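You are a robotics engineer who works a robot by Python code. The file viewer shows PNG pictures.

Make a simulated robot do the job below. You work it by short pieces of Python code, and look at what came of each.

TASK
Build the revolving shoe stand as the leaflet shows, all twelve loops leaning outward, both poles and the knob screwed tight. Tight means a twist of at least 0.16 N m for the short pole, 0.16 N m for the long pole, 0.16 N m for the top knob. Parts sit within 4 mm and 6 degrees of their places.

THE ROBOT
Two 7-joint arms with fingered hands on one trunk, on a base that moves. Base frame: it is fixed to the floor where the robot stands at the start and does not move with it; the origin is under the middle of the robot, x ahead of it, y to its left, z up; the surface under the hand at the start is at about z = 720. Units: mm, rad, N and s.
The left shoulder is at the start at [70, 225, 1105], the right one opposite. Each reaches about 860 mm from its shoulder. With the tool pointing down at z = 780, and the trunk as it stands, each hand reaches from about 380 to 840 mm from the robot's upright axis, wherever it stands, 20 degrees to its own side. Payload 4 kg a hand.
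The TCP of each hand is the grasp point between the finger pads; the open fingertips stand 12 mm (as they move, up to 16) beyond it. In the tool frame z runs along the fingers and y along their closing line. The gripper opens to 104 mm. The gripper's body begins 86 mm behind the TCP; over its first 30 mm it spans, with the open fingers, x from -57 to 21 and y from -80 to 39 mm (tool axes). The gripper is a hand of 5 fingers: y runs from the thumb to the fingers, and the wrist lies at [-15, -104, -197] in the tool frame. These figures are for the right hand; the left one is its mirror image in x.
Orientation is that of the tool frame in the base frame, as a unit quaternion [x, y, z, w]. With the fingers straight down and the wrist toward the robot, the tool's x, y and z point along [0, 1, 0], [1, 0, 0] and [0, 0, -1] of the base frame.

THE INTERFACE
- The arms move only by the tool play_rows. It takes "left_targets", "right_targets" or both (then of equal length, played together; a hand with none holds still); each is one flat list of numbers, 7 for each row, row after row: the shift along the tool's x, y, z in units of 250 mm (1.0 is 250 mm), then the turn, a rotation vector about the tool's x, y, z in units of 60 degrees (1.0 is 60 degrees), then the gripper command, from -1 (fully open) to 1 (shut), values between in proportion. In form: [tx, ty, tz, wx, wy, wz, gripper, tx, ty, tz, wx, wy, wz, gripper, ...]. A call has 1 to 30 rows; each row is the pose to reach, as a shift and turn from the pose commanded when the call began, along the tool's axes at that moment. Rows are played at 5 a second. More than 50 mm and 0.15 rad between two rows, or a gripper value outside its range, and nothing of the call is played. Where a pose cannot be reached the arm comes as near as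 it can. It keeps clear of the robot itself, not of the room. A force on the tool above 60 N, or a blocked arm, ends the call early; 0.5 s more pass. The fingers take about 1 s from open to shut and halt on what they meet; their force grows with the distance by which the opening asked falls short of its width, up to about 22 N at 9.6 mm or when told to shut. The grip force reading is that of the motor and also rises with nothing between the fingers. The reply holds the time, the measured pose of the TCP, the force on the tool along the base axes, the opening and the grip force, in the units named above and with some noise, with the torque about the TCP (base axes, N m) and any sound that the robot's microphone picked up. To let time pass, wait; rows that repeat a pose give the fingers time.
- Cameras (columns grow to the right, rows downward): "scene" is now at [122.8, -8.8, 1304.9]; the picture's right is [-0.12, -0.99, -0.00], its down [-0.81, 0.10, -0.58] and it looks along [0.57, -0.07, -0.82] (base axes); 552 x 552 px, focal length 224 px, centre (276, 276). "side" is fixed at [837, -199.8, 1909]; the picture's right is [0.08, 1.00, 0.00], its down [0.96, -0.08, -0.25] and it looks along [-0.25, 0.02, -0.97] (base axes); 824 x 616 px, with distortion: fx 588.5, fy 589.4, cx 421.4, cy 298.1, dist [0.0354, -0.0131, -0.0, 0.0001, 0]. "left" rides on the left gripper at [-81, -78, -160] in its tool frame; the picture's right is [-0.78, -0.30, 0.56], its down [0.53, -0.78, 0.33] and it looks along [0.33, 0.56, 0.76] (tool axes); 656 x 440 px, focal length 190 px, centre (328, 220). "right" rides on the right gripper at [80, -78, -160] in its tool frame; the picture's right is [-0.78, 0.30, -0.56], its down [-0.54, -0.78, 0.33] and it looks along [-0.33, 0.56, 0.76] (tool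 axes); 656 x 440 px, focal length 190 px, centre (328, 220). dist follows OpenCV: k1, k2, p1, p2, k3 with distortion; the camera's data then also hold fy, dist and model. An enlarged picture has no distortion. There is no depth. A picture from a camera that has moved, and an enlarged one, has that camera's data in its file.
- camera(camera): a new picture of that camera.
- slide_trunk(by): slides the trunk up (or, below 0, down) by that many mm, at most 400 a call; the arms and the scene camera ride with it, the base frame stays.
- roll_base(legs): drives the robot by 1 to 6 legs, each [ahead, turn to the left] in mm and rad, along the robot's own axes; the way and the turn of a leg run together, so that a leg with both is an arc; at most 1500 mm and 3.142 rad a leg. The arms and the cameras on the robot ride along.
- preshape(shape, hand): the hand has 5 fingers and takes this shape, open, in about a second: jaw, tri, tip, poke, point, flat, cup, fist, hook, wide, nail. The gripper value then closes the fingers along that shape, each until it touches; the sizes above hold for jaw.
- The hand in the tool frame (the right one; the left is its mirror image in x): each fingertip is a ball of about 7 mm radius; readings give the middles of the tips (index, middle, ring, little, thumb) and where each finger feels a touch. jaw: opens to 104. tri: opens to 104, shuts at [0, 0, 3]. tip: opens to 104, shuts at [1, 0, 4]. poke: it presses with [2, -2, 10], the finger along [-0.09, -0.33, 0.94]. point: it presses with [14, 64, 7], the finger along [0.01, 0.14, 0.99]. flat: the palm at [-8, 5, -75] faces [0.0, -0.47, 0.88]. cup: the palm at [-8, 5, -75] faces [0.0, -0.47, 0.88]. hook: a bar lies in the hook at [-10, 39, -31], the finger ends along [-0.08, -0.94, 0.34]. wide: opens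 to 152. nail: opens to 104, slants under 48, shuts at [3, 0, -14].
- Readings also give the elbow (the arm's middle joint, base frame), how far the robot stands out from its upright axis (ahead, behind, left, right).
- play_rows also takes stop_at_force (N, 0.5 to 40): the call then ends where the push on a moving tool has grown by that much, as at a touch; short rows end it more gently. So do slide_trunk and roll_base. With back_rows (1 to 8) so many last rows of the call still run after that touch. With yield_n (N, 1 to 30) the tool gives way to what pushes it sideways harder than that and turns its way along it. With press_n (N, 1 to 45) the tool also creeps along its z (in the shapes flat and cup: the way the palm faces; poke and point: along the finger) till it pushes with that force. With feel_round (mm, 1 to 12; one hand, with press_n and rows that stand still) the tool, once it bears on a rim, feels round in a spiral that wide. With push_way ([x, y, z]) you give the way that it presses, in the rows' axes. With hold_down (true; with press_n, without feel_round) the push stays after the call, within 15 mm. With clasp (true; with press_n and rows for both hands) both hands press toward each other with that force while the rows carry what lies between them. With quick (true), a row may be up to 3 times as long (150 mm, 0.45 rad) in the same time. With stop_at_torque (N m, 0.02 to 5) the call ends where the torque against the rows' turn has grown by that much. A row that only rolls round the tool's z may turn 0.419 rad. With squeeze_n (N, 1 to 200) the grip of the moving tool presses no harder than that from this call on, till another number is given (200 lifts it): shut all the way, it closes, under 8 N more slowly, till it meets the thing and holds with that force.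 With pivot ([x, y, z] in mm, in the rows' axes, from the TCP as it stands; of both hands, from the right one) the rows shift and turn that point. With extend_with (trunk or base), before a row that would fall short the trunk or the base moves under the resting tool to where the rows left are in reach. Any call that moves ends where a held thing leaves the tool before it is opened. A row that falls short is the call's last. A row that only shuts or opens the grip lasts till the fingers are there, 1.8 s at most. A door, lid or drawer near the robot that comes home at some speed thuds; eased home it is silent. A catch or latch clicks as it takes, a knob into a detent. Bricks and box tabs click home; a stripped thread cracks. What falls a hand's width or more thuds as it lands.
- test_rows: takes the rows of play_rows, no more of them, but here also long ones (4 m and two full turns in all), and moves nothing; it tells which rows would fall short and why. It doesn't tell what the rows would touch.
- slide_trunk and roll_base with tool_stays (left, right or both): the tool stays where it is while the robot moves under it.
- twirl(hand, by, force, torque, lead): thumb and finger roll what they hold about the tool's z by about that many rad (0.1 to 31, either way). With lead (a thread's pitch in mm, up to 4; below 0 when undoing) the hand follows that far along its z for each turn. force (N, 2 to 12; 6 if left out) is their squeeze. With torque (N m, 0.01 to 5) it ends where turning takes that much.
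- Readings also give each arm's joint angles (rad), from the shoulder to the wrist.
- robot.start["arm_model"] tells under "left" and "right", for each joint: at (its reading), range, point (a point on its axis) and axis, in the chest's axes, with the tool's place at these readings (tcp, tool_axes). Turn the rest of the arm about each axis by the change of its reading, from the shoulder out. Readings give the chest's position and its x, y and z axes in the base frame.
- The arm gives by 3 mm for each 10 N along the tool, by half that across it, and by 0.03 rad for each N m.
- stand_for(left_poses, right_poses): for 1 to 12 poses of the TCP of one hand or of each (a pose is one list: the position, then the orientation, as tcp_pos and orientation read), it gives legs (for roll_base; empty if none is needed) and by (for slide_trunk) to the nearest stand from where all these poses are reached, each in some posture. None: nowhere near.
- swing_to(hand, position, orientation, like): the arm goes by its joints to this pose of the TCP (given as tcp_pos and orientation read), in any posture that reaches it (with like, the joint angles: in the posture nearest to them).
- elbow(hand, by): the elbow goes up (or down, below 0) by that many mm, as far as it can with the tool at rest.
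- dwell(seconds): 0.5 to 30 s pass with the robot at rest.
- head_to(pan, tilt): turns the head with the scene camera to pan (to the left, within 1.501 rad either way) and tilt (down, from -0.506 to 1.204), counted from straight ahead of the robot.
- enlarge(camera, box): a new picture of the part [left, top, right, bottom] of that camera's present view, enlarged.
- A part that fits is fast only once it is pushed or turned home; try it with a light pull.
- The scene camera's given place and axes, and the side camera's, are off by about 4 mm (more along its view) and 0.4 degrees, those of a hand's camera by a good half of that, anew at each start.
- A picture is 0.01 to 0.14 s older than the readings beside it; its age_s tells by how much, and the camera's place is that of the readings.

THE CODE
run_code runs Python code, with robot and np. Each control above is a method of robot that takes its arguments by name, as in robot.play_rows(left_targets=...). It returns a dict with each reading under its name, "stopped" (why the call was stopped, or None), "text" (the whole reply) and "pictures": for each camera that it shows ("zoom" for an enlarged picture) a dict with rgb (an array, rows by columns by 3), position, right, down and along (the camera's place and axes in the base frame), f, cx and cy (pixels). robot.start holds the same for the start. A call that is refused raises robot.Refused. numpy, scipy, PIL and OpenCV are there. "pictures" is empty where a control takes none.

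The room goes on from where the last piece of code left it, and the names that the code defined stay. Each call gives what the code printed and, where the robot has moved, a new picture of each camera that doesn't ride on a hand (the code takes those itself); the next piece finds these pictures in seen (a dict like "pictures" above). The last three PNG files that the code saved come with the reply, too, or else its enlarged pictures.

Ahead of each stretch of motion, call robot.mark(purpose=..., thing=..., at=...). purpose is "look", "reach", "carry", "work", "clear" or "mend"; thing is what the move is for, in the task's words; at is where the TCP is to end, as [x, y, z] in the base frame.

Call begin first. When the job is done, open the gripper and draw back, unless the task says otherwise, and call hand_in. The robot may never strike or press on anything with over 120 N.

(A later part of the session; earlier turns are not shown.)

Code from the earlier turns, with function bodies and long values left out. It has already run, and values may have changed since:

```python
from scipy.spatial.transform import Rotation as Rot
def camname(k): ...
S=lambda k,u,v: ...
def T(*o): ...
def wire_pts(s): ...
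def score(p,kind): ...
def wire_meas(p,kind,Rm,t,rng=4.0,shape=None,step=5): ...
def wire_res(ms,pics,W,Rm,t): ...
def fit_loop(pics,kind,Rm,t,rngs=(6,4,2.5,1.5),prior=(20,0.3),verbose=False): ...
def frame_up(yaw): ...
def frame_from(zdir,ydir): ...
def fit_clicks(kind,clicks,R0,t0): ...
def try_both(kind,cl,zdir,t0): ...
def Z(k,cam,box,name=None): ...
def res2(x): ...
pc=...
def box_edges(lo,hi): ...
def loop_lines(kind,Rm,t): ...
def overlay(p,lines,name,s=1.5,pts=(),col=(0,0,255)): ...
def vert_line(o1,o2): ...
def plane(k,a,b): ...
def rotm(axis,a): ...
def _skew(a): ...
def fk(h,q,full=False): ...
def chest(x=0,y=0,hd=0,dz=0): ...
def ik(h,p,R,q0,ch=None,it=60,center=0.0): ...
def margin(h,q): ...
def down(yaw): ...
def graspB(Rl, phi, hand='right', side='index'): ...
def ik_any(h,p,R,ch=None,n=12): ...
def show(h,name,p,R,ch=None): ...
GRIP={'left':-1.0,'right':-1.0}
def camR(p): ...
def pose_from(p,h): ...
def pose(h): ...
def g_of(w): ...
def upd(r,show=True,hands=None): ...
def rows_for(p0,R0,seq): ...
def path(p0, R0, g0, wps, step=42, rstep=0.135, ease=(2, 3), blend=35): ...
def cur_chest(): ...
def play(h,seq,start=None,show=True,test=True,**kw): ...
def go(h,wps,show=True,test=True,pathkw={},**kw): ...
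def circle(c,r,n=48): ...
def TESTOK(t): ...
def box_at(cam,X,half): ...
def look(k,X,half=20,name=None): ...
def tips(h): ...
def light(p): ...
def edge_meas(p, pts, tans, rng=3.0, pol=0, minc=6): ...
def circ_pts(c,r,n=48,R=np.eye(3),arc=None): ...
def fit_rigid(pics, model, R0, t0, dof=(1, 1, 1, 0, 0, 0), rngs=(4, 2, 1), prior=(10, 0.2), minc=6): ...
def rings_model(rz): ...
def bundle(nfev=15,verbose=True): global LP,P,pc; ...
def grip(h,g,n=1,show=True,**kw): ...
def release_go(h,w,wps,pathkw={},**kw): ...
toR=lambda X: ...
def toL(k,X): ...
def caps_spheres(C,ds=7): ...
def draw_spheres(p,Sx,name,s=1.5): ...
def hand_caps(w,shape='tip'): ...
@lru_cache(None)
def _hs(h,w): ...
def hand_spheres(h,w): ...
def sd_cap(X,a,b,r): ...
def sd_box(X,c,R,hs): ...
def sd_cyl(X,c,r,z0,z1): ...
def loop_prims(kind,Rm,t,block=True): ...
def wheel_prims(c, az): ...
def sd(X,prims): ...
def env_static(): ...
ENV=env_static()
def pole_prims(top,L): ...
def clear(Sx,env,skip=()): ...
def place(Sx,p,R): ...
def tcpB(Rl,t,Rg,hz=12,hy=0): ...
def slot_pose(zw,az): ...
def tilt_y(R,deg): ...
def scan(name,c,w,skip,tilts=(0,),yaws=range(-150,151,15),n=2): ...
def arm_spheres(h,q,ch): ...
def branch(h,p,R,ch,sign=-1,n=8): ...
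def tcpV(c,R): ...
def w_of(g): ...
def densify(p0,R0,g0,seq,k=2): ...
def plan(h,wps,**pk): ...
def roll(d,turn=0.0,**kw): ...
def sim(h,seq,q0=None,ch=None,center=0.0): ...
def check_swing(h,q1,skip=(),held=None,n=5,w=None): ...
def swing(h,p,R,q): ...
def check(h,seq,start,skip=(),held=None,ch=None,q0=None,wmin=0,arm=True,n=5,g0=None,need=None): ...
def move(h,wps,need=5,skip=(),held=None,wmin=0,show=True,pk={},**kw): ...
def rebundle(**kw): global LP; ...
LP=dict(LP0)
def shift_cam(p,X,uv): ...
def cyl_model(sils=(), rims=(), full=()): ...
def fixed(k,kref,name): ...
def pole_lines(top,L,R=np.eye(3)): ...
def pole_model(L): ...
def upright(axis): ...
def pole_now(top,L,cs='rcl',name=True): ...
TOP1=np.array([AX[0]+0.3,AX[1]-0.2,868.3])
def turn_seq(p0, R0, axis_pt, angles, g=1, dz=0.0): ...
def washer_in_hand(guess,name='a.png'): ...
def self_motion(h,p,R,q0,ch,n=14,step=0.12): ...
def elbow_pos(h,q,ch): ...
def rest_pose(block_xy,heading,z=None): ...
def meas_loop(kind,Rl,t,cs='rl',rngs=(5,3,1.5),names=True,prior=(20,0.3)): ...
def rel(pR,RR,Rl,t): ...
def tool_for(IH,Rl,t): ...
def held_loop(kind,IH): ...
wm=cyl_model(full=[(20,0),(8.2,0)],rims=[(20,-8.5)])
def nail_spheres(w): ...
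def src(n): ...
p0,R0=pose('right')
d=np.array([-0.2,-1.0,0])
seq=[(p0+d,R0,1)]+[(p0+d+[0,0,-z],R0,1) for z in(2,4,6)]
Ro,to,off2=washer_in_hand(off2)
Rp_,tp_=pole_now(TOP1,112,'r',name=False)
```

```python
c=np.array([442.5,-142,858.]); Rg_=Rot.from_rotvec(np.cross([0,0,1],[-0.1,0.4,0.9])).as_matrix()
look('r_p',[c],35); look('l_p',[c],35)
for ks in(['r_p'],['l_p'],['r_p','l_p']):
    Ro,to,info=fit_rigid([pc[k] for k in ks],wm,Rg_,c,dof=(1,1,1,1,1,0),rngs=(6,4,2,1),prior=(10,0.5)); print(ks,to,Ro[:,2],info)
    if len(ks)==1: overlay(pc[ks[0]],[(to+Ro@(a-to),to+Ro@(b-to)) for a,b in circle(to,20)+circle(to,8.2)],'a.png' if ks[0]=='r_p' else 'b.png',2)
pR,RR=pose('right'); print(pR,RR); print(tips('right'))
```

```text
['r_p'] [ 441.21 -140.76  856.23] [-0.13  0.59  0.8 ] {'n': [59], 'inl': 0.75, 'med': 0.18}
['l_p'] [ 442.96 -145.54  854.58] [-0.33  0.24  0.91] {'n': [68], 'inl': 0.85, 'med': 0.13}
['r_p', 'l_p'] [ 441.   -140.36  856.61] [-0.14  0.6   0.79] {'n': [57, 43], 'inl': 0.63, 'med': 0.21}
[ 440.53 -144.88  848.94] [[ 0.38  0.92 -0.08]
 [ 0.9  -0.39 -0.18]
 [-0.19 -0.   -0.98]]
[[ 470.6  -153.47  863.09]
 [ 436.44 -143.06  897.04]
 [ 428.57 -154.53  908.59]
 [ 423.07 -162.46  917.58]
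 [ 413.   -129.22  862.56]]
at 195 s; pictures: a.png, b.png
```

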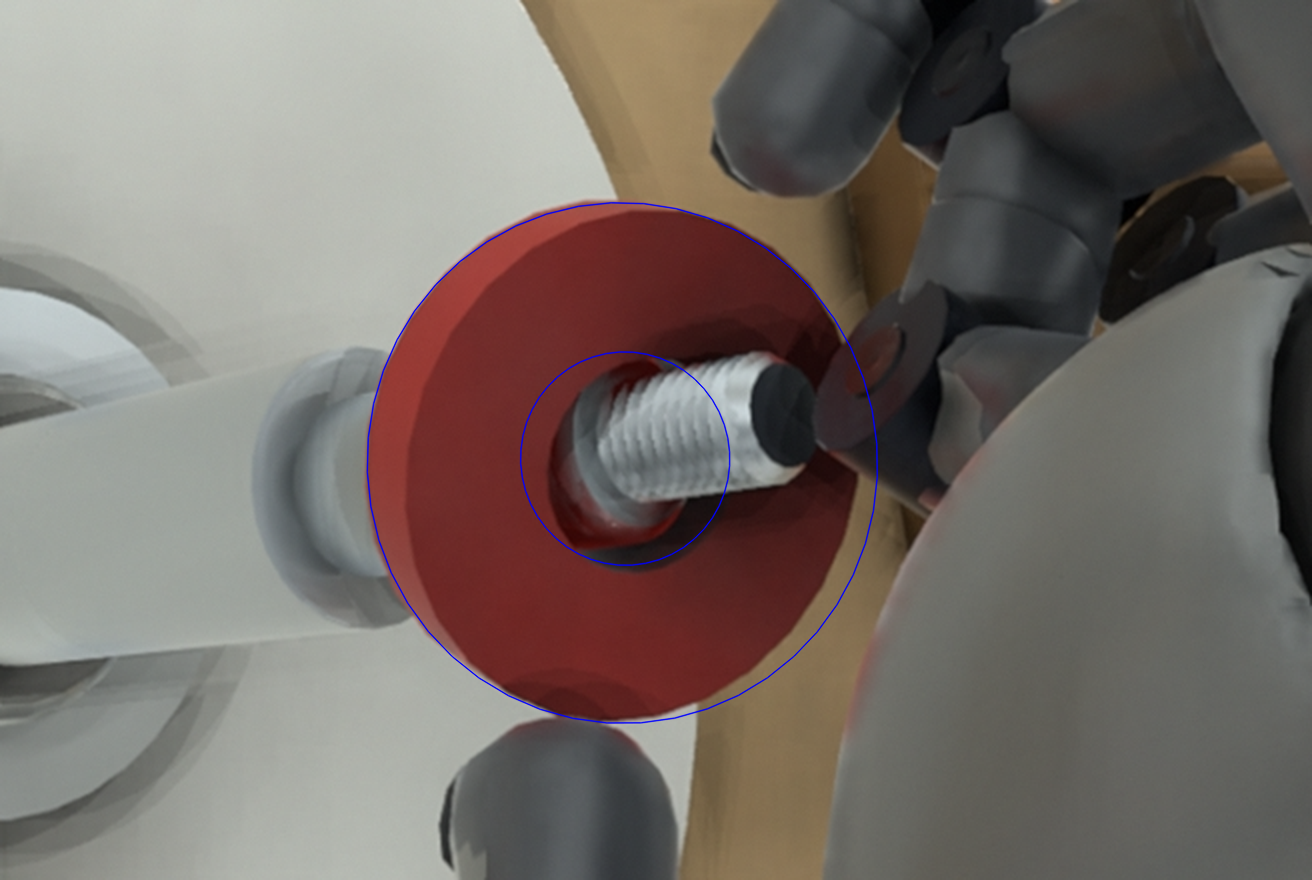

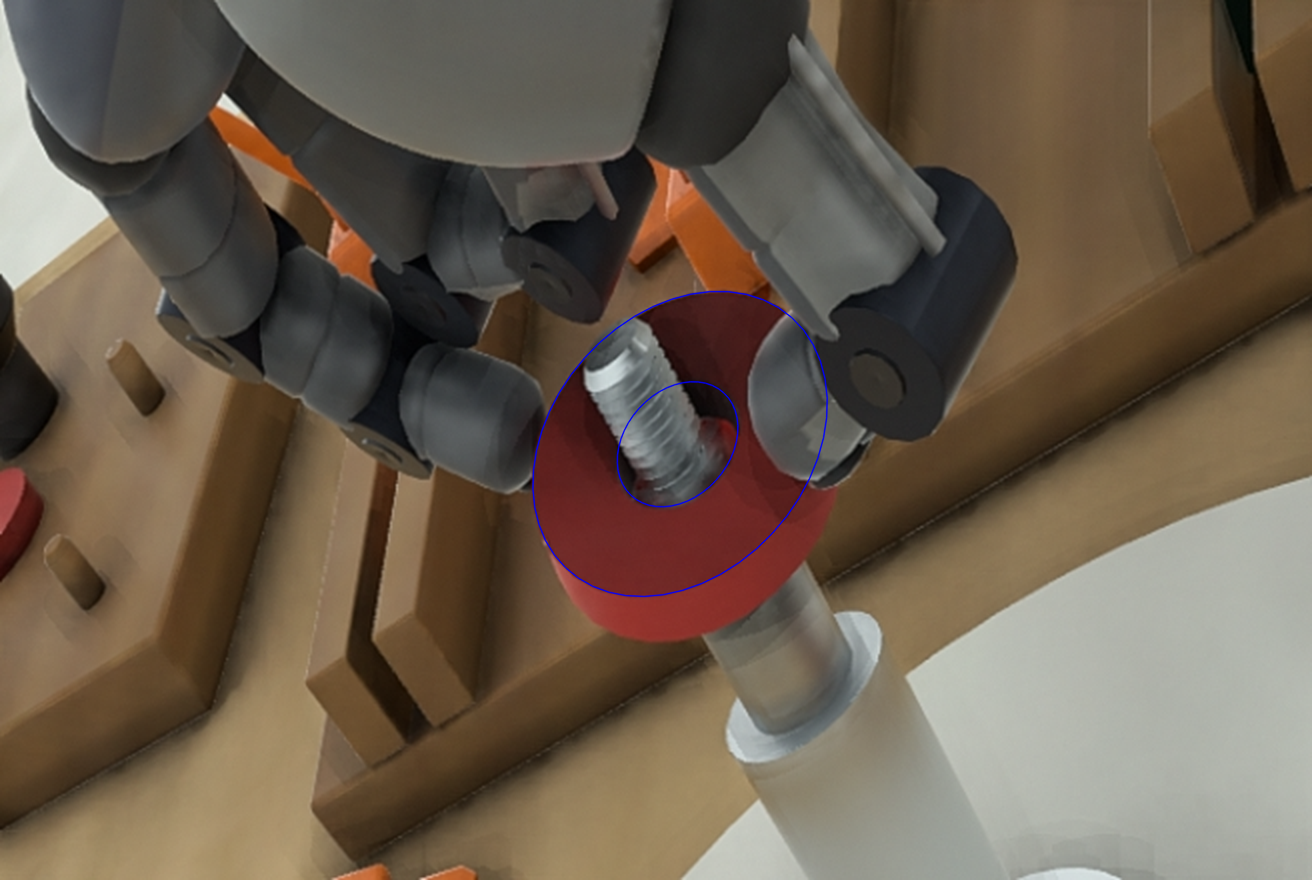

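```python
robot.mark(purpose='mend',thing='red washer',at=[440,-146,848])
p0,R0=pose('right'); R1=rotm([0,0,1],np.radians(-9))@R0
axr=np.array([442.7,-142.6]); mid=R1@[2,0,-14.3]
p1=np.r_[axr-mid[:2],p0[2]+14]
g1=g_of(17)
seq=[(p0+[0,0,6],R0,GRIP['right']),((p0+p1)/2+[0,0,6],rotm([0,0,1],np.radians(-5))@R0,g_of(44)),(p1,R1,g_of(30)),(p1,R1,g1)]
r=play('right',seq,(p0,R0))
look('l_p',[TOP1-[0,0,10]],35,'b.png'); look('r_p',[TOP1-[0,0,10]],35,'a.png'); print(tips('right')[[0,4]])
```

```text
t 196.9 stopped: None
   right_tcp_pos: [438.5, -145.6, 863.2]
   right_contact_force: [0.1, -0.1, 0.5]
   right_wrist_torque: [0.02, -0.03, 0.03]
   right_width: 16.9
   right_finger_force: 0.1
   right_fingertips: [[2.8, 14.2, -14.7], [-9.5, -4.0, -47.8], [-24.8, -7.4, -55.9], [-36.1, -8.2, -61.9], [1.7, -16.0, -15.9]]
   right_joint angles: [1.719, 0.511, -1.888, 2.091, 1.105, -1.784, 2.07]
   right joints allow a turn about the tool's z of: [1.396, -4.712]
[[ 453.26 -149.48  876.12]
 [ 427.18 -134.23  877.57]]
at 197 s; pictures: scene, side, b.png, a.png
```

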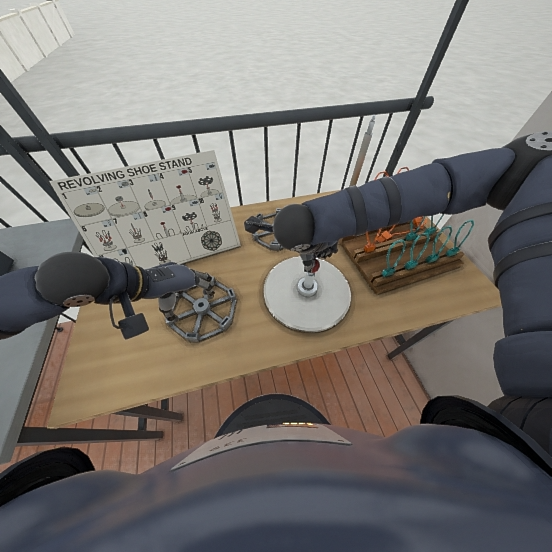

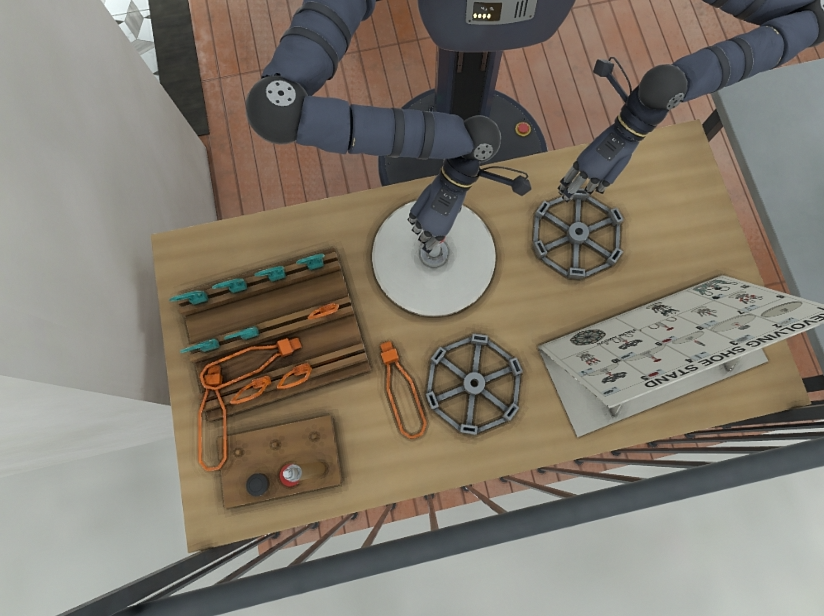

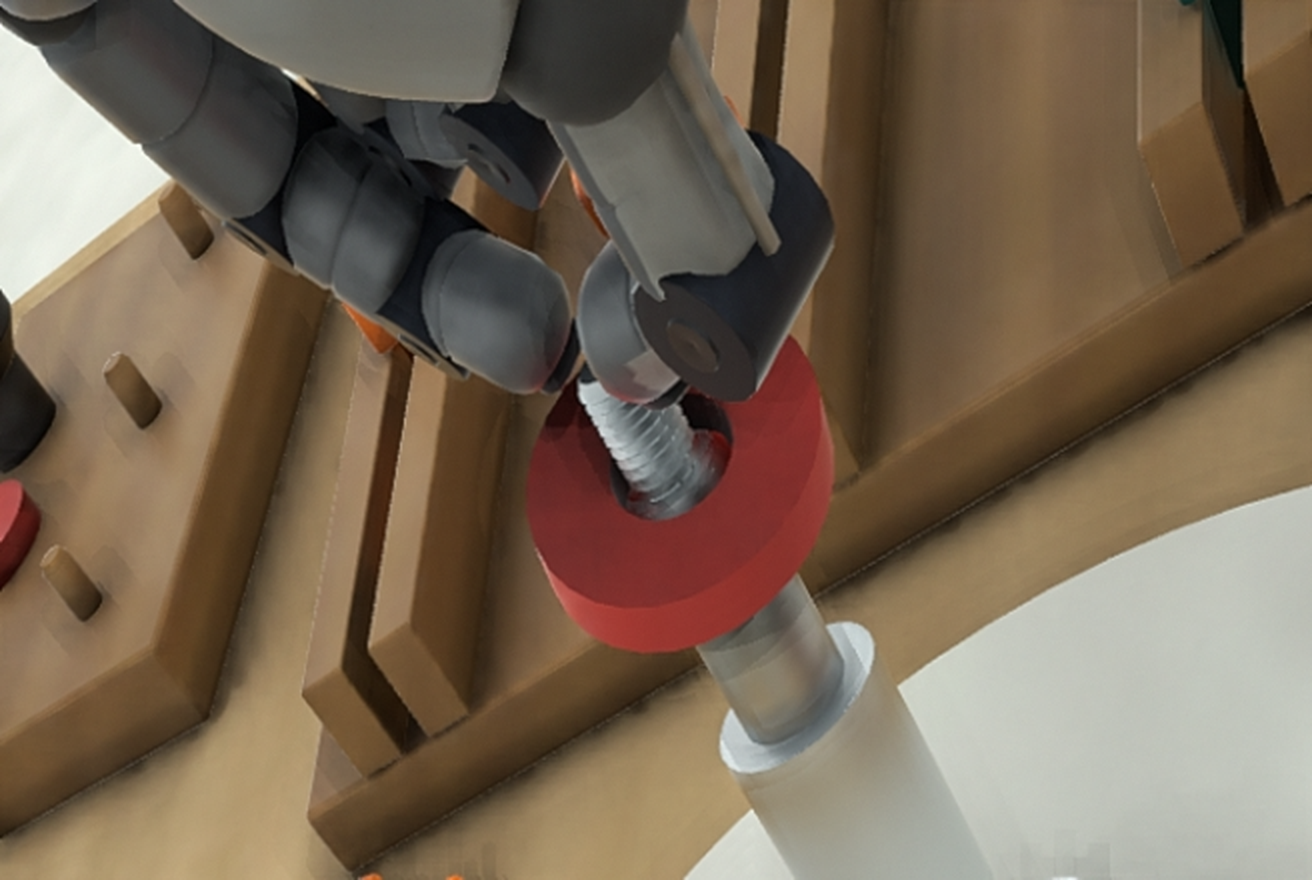

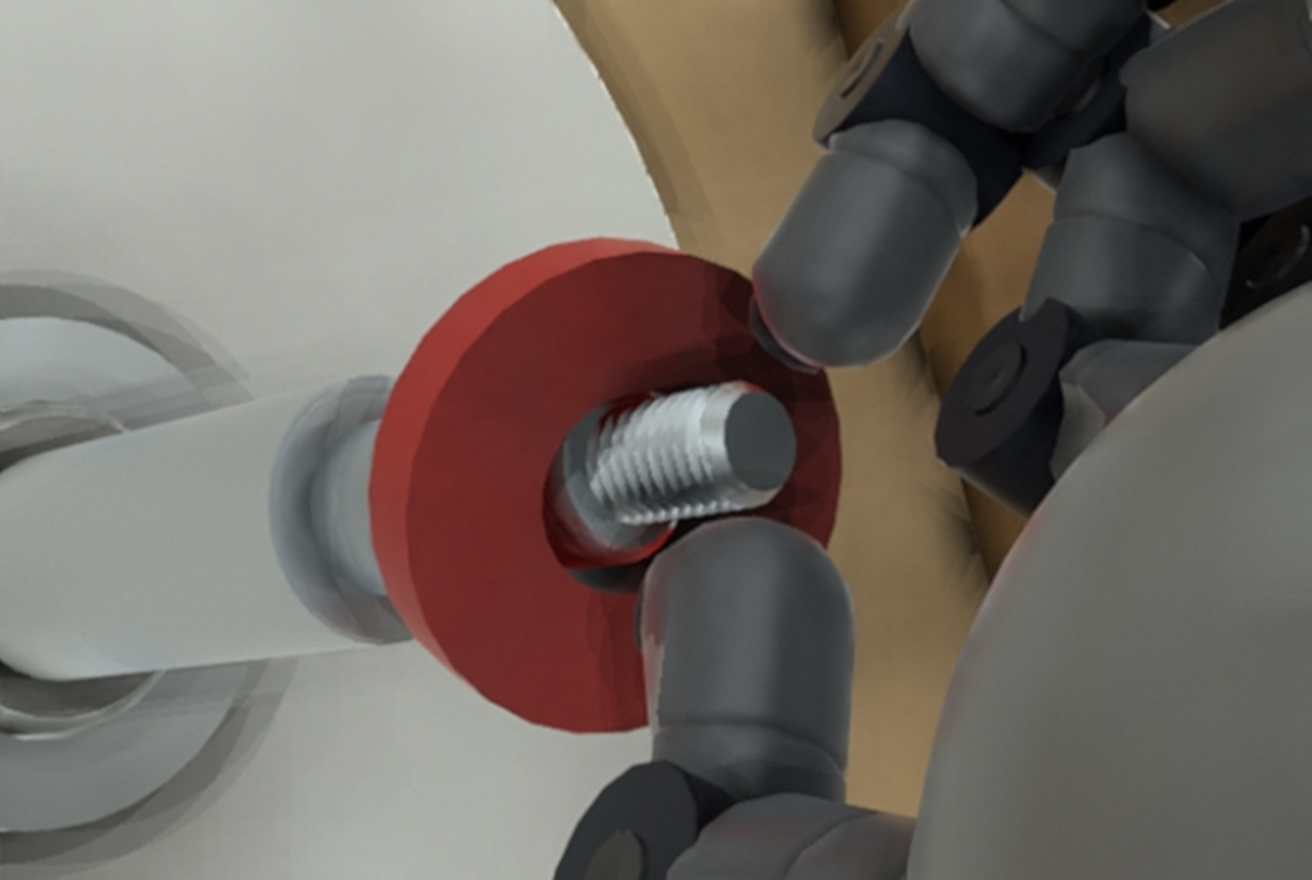

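```python
p0,R0=pose('right'); u=R0[:,1]*[1,1,0]
seq=[(p0+u*s+[0,0,-z],R0,GRIP['right']) for s,z in((1.2,2),(1.6,4),(1.9,6),(2.2,8),(2.5,10),(2.6,12),(2.6,13.5))]
r=play('right',seq,(p0,R0),stop_at_force=4)
look('l_p',[TOP1-[0,0,30]],45,'b.png'); look('r_p',[TOP1-[0,0,30]],45,'a.png'); print(tips('right')[[0,4]])
```

```text
t 198.6 stopped: None
   right_tcp_pos: [443.3, -147.1, 851.0]
   right_contact_force: [1.4, 0.1, 0.1]
   right_wrist_torque: [0.02, 0.0, -0.01]
   right_width: 16.9
   right_finger_force: 0.0
   right_fingertips: [[3.1, 16.3, -13.5], [-9.4, -3.7, -47.5], [-25.7, -6.8, -55.3], [-38.0, -8.5, -62.0], [2.0, -16.6, -15.0]]
   right_joint angles: [1.695, 0.51, -1.906, 2.075, 1.072, -1.768, 2.07]
   right joints allow a turn about the tool's z of: [1.396, -4.712]
[[ 459.05 -152.19  861.84]
 [ 430.7  -135.47  863.59]]
at 199 s; pictures: scene, side, b.png, a.png
```

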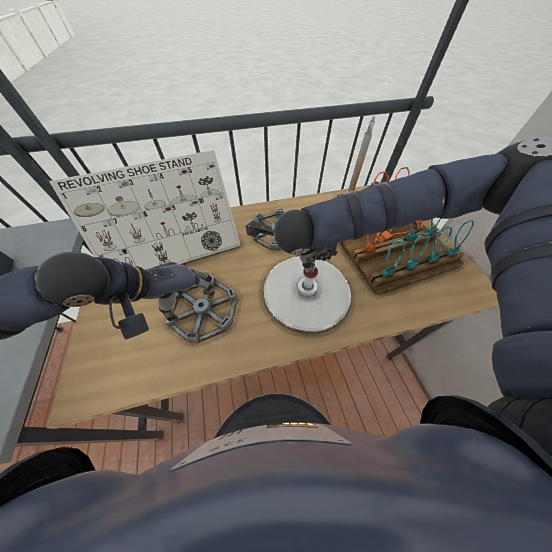

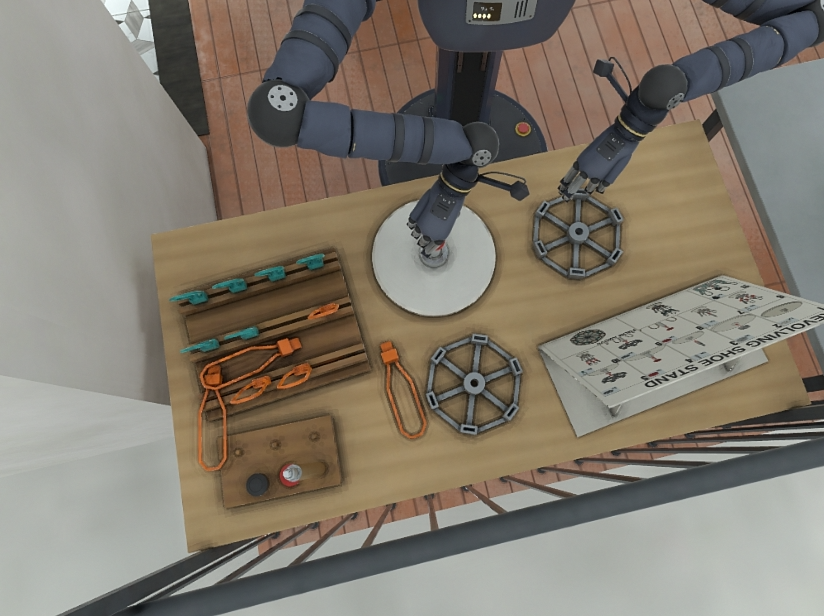

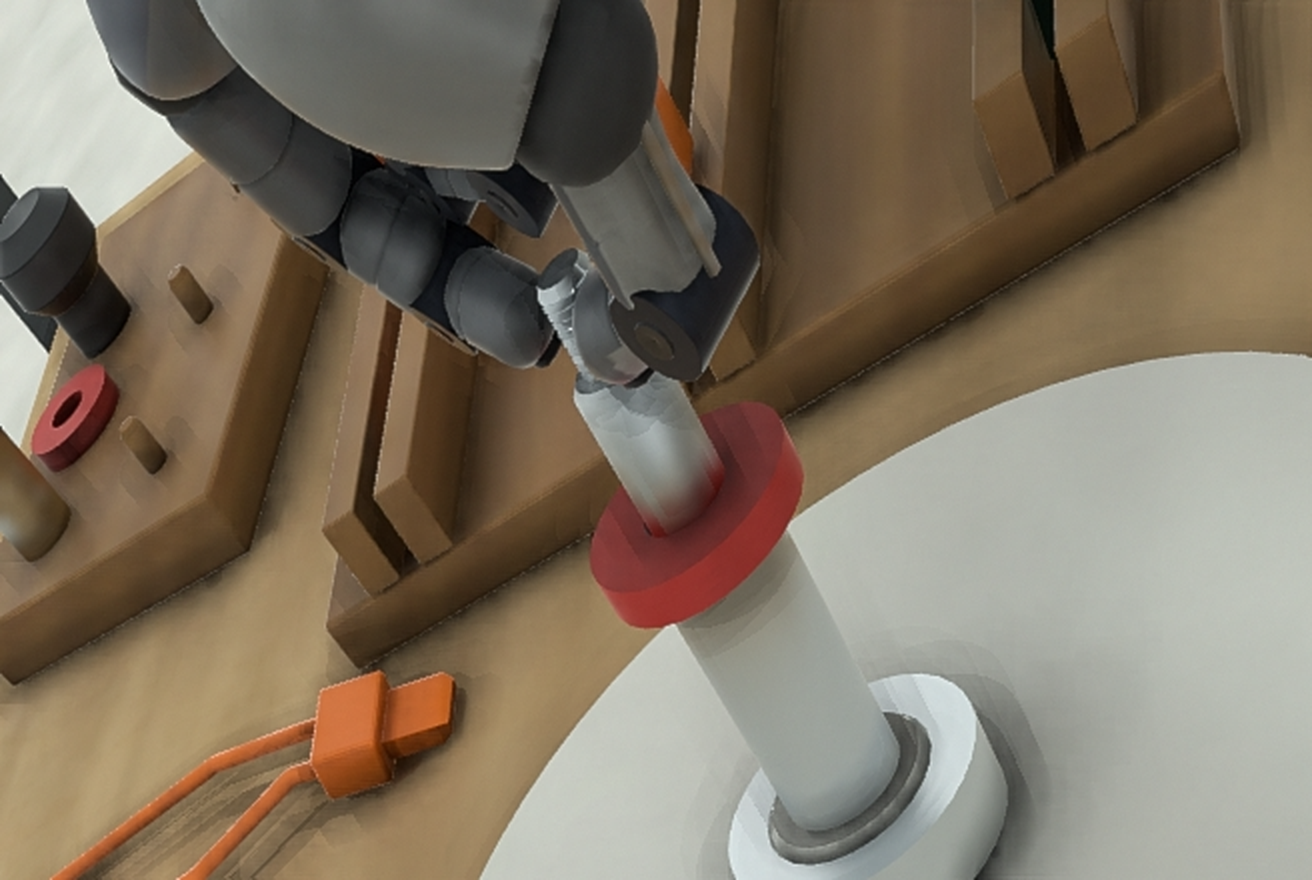

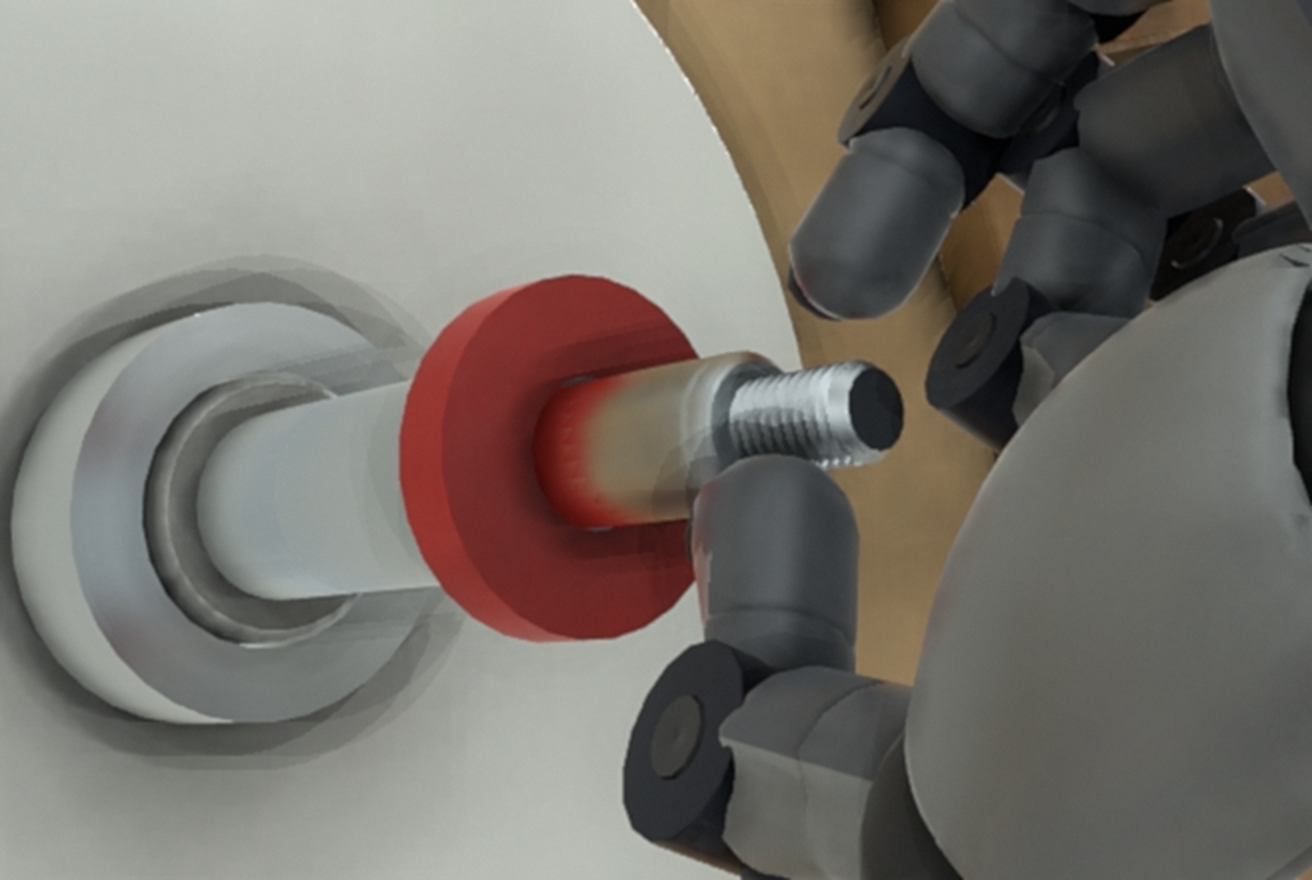

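```python
look('r_p',[TOP1-[0,0,42]],35); look('l_p',[TOP1-[0,0,42]],35)
for ks in(['r_p'],['l_p'],['r_p','l_p']):
    Ro,to,info=fit_rigid([pc[k] for k in ks],wm,np.eye(3),TOP1-[0,0,42],dof=(1,1,1,1,1,0),rngs=(4,2,1),prior=(10,0.05)); print(ks,to,Ro[:,2],info)
for n in LP: print(n,LP[n][0],LP[n][2],'z',LP[n][1][:,2],'y',LP[n][1][:,1])
k,Rl,t=LP['L1']; R2,t2=meas_loop(k,Rl,t,'sl')
```

```text
['r_p'] [ 442.68 -144.95  826.06] [0.   0.02 1.  ] {'n': [57], 'inl': 0.96, 'med': 0.12}
['l_p'] [ 445.65 -147.03  824.99] [ 0. -0.  1.] {'n': [48], 'inl': 0.9, 'med': 0.1}
['r_p', 'l_p'] [ 442.71 -143.71  827.68] [0.02 0.01 1.  ] {'n': [57, 52], 'inl': 0.77, 'med': 0.22}
O2 o [ 668.14 -420.45  762.59] z [0. 0. 1.] y [ 0.98  0.22 -0.  ]
O3 o [ 686.03 -498.5   762.66] z [0. 0. 1.] y [ 0.98  0.21 -0.  ]
T1 t [ 453.27 -387.6   761.86] z [0. 0. 1.] y [ 0.97  0.22 -0.  ]
O1 o [ 552.76 -364.9   762.4 ] z [0. 0. 1.] y [ 0.98  0.22 -0.  ]
T2 t [ 471.2  -465.58  762.04] z [0. 0. 1.] y [ 0.98  0.22 -0.  ]
T3 t [ 488.97 -543.6   762.03] z [0. 0. 1.] y [ 0.98  0.22 -0.  ]
T4 t [ 506.86 -621.56  762.27] z [0. 0. 1.] y [ 0.98  0.22 -0.  ]
T5 t [ 586.86 -521.53  761.82] z [0. 0. 1.] y [ 0.98  0.22 -0.  ]
T6 t [ 604.96 -599.85  761.69] z [-0.  0.  1.] y [0.97 0.22 0.  ]
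L1 o [ 640.57 -253.71  723.78] z [0.94 0.24 0.25] y [ 0.25  0.06 -0.97]
L2 o [ 614.58 -449.83  745.07] z [ 0.31 -0.85  0.42] y [ 0.12 -0.4  -0.91]
L3 o [ 663.99 -596.22  753.86] z [0.94 0.   0.35] y [ 0.35  0.07 -0.94]
loop sl [ 640.51 -253.34  724.06] moved [-0.06  0.37  0.28] turned [ 0.48 -0.08  0.44] [62, 50] 0.17 [0.17, 0.15, 0.12, 0.09, 0.1, 0.16]
at 199 s; pictures: a.png, b.png
```

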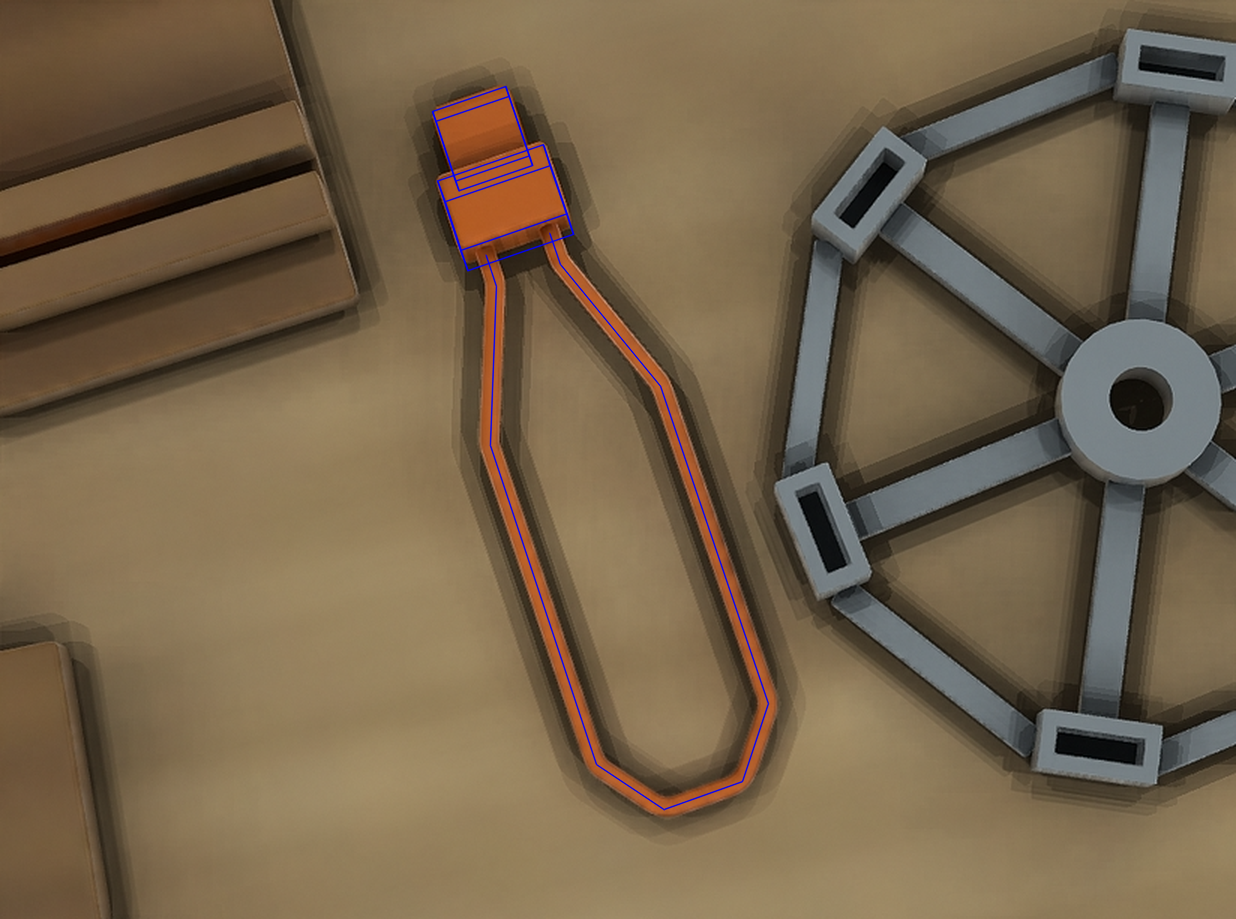

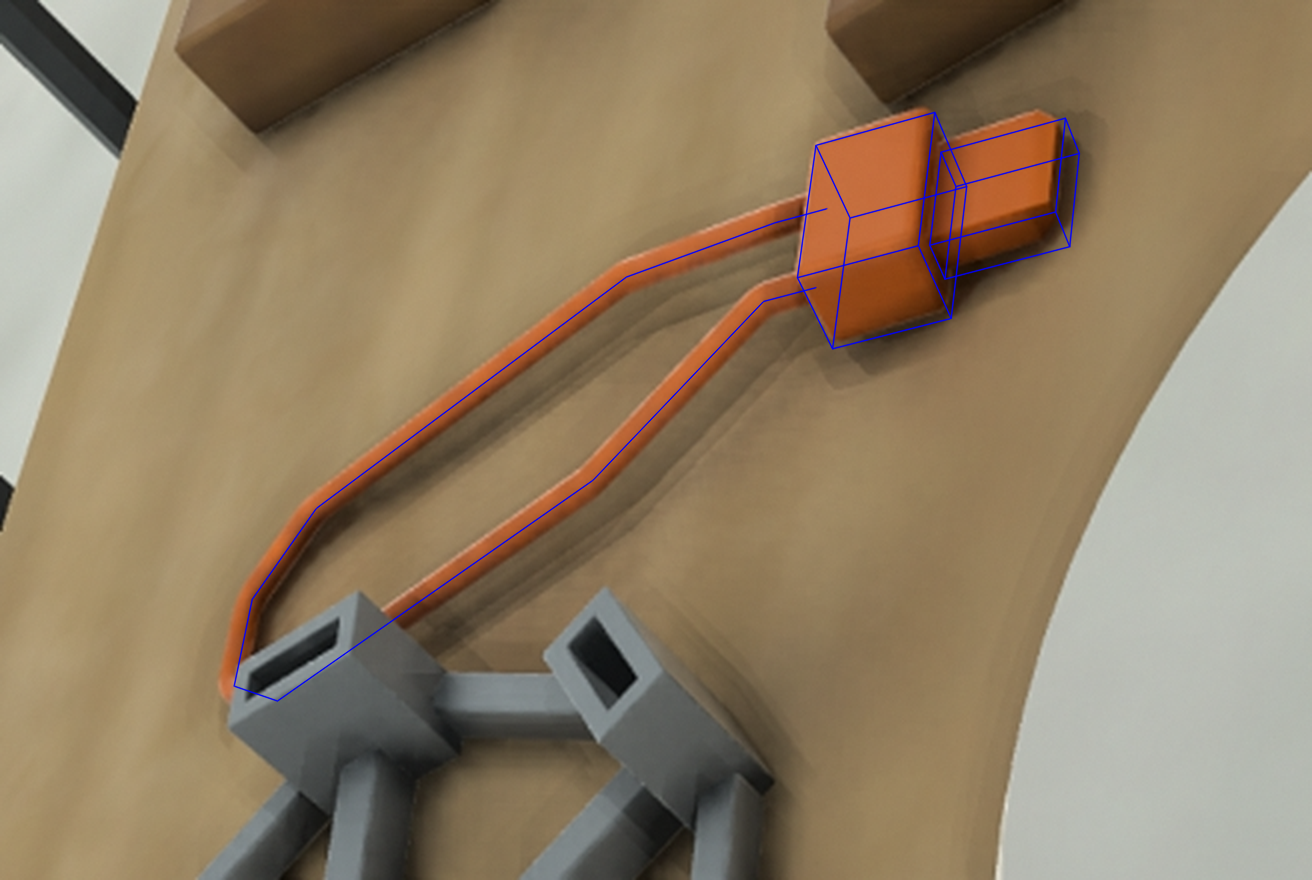

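```python
LP['L1']=(k,R2,t2); ENV['L1']=loop_prims(k,R2,t2)
def wheel_lines(c,az,R=np.eye(3),zs=(-14,-24)):
    L=circle(np.array([0,0,-1.]),21)+circle(np.array([0,0,-1.]),8.2)+circle(np.array([0,0,-26.]),21)
    for i in range(6):
        Rm=frame_up(np.radians(az+60*i))
        def rect(hx,y0,y1,z): 
            q=[Rm@np.array(v) for v in([hx,y0,z],[hx,y1,z],[-hx,y1,z],[-hx,y0,z])]; return [(q[j],q[(j+1)%4]) for j in range(4)]
        L+=rect(15.4,82.3,97.7,0)+rect(11,86,94,0)+rect(5,21,82.3,zs[0])
    return [(c+R@a,c+R@b) for a,b in L]
cB=np.array([419.1,165.75,746.]); 
for kk,nm in(('l_p','a.png'),('c_p','b.png'),('s_p','c.png')):
    look(kk,[cB],105); overlay(pc[kk],wheel_lines(cB,-10.7),nm,2)
```

```text
at 199 s; pictures: a.png, b.png, c.png
```

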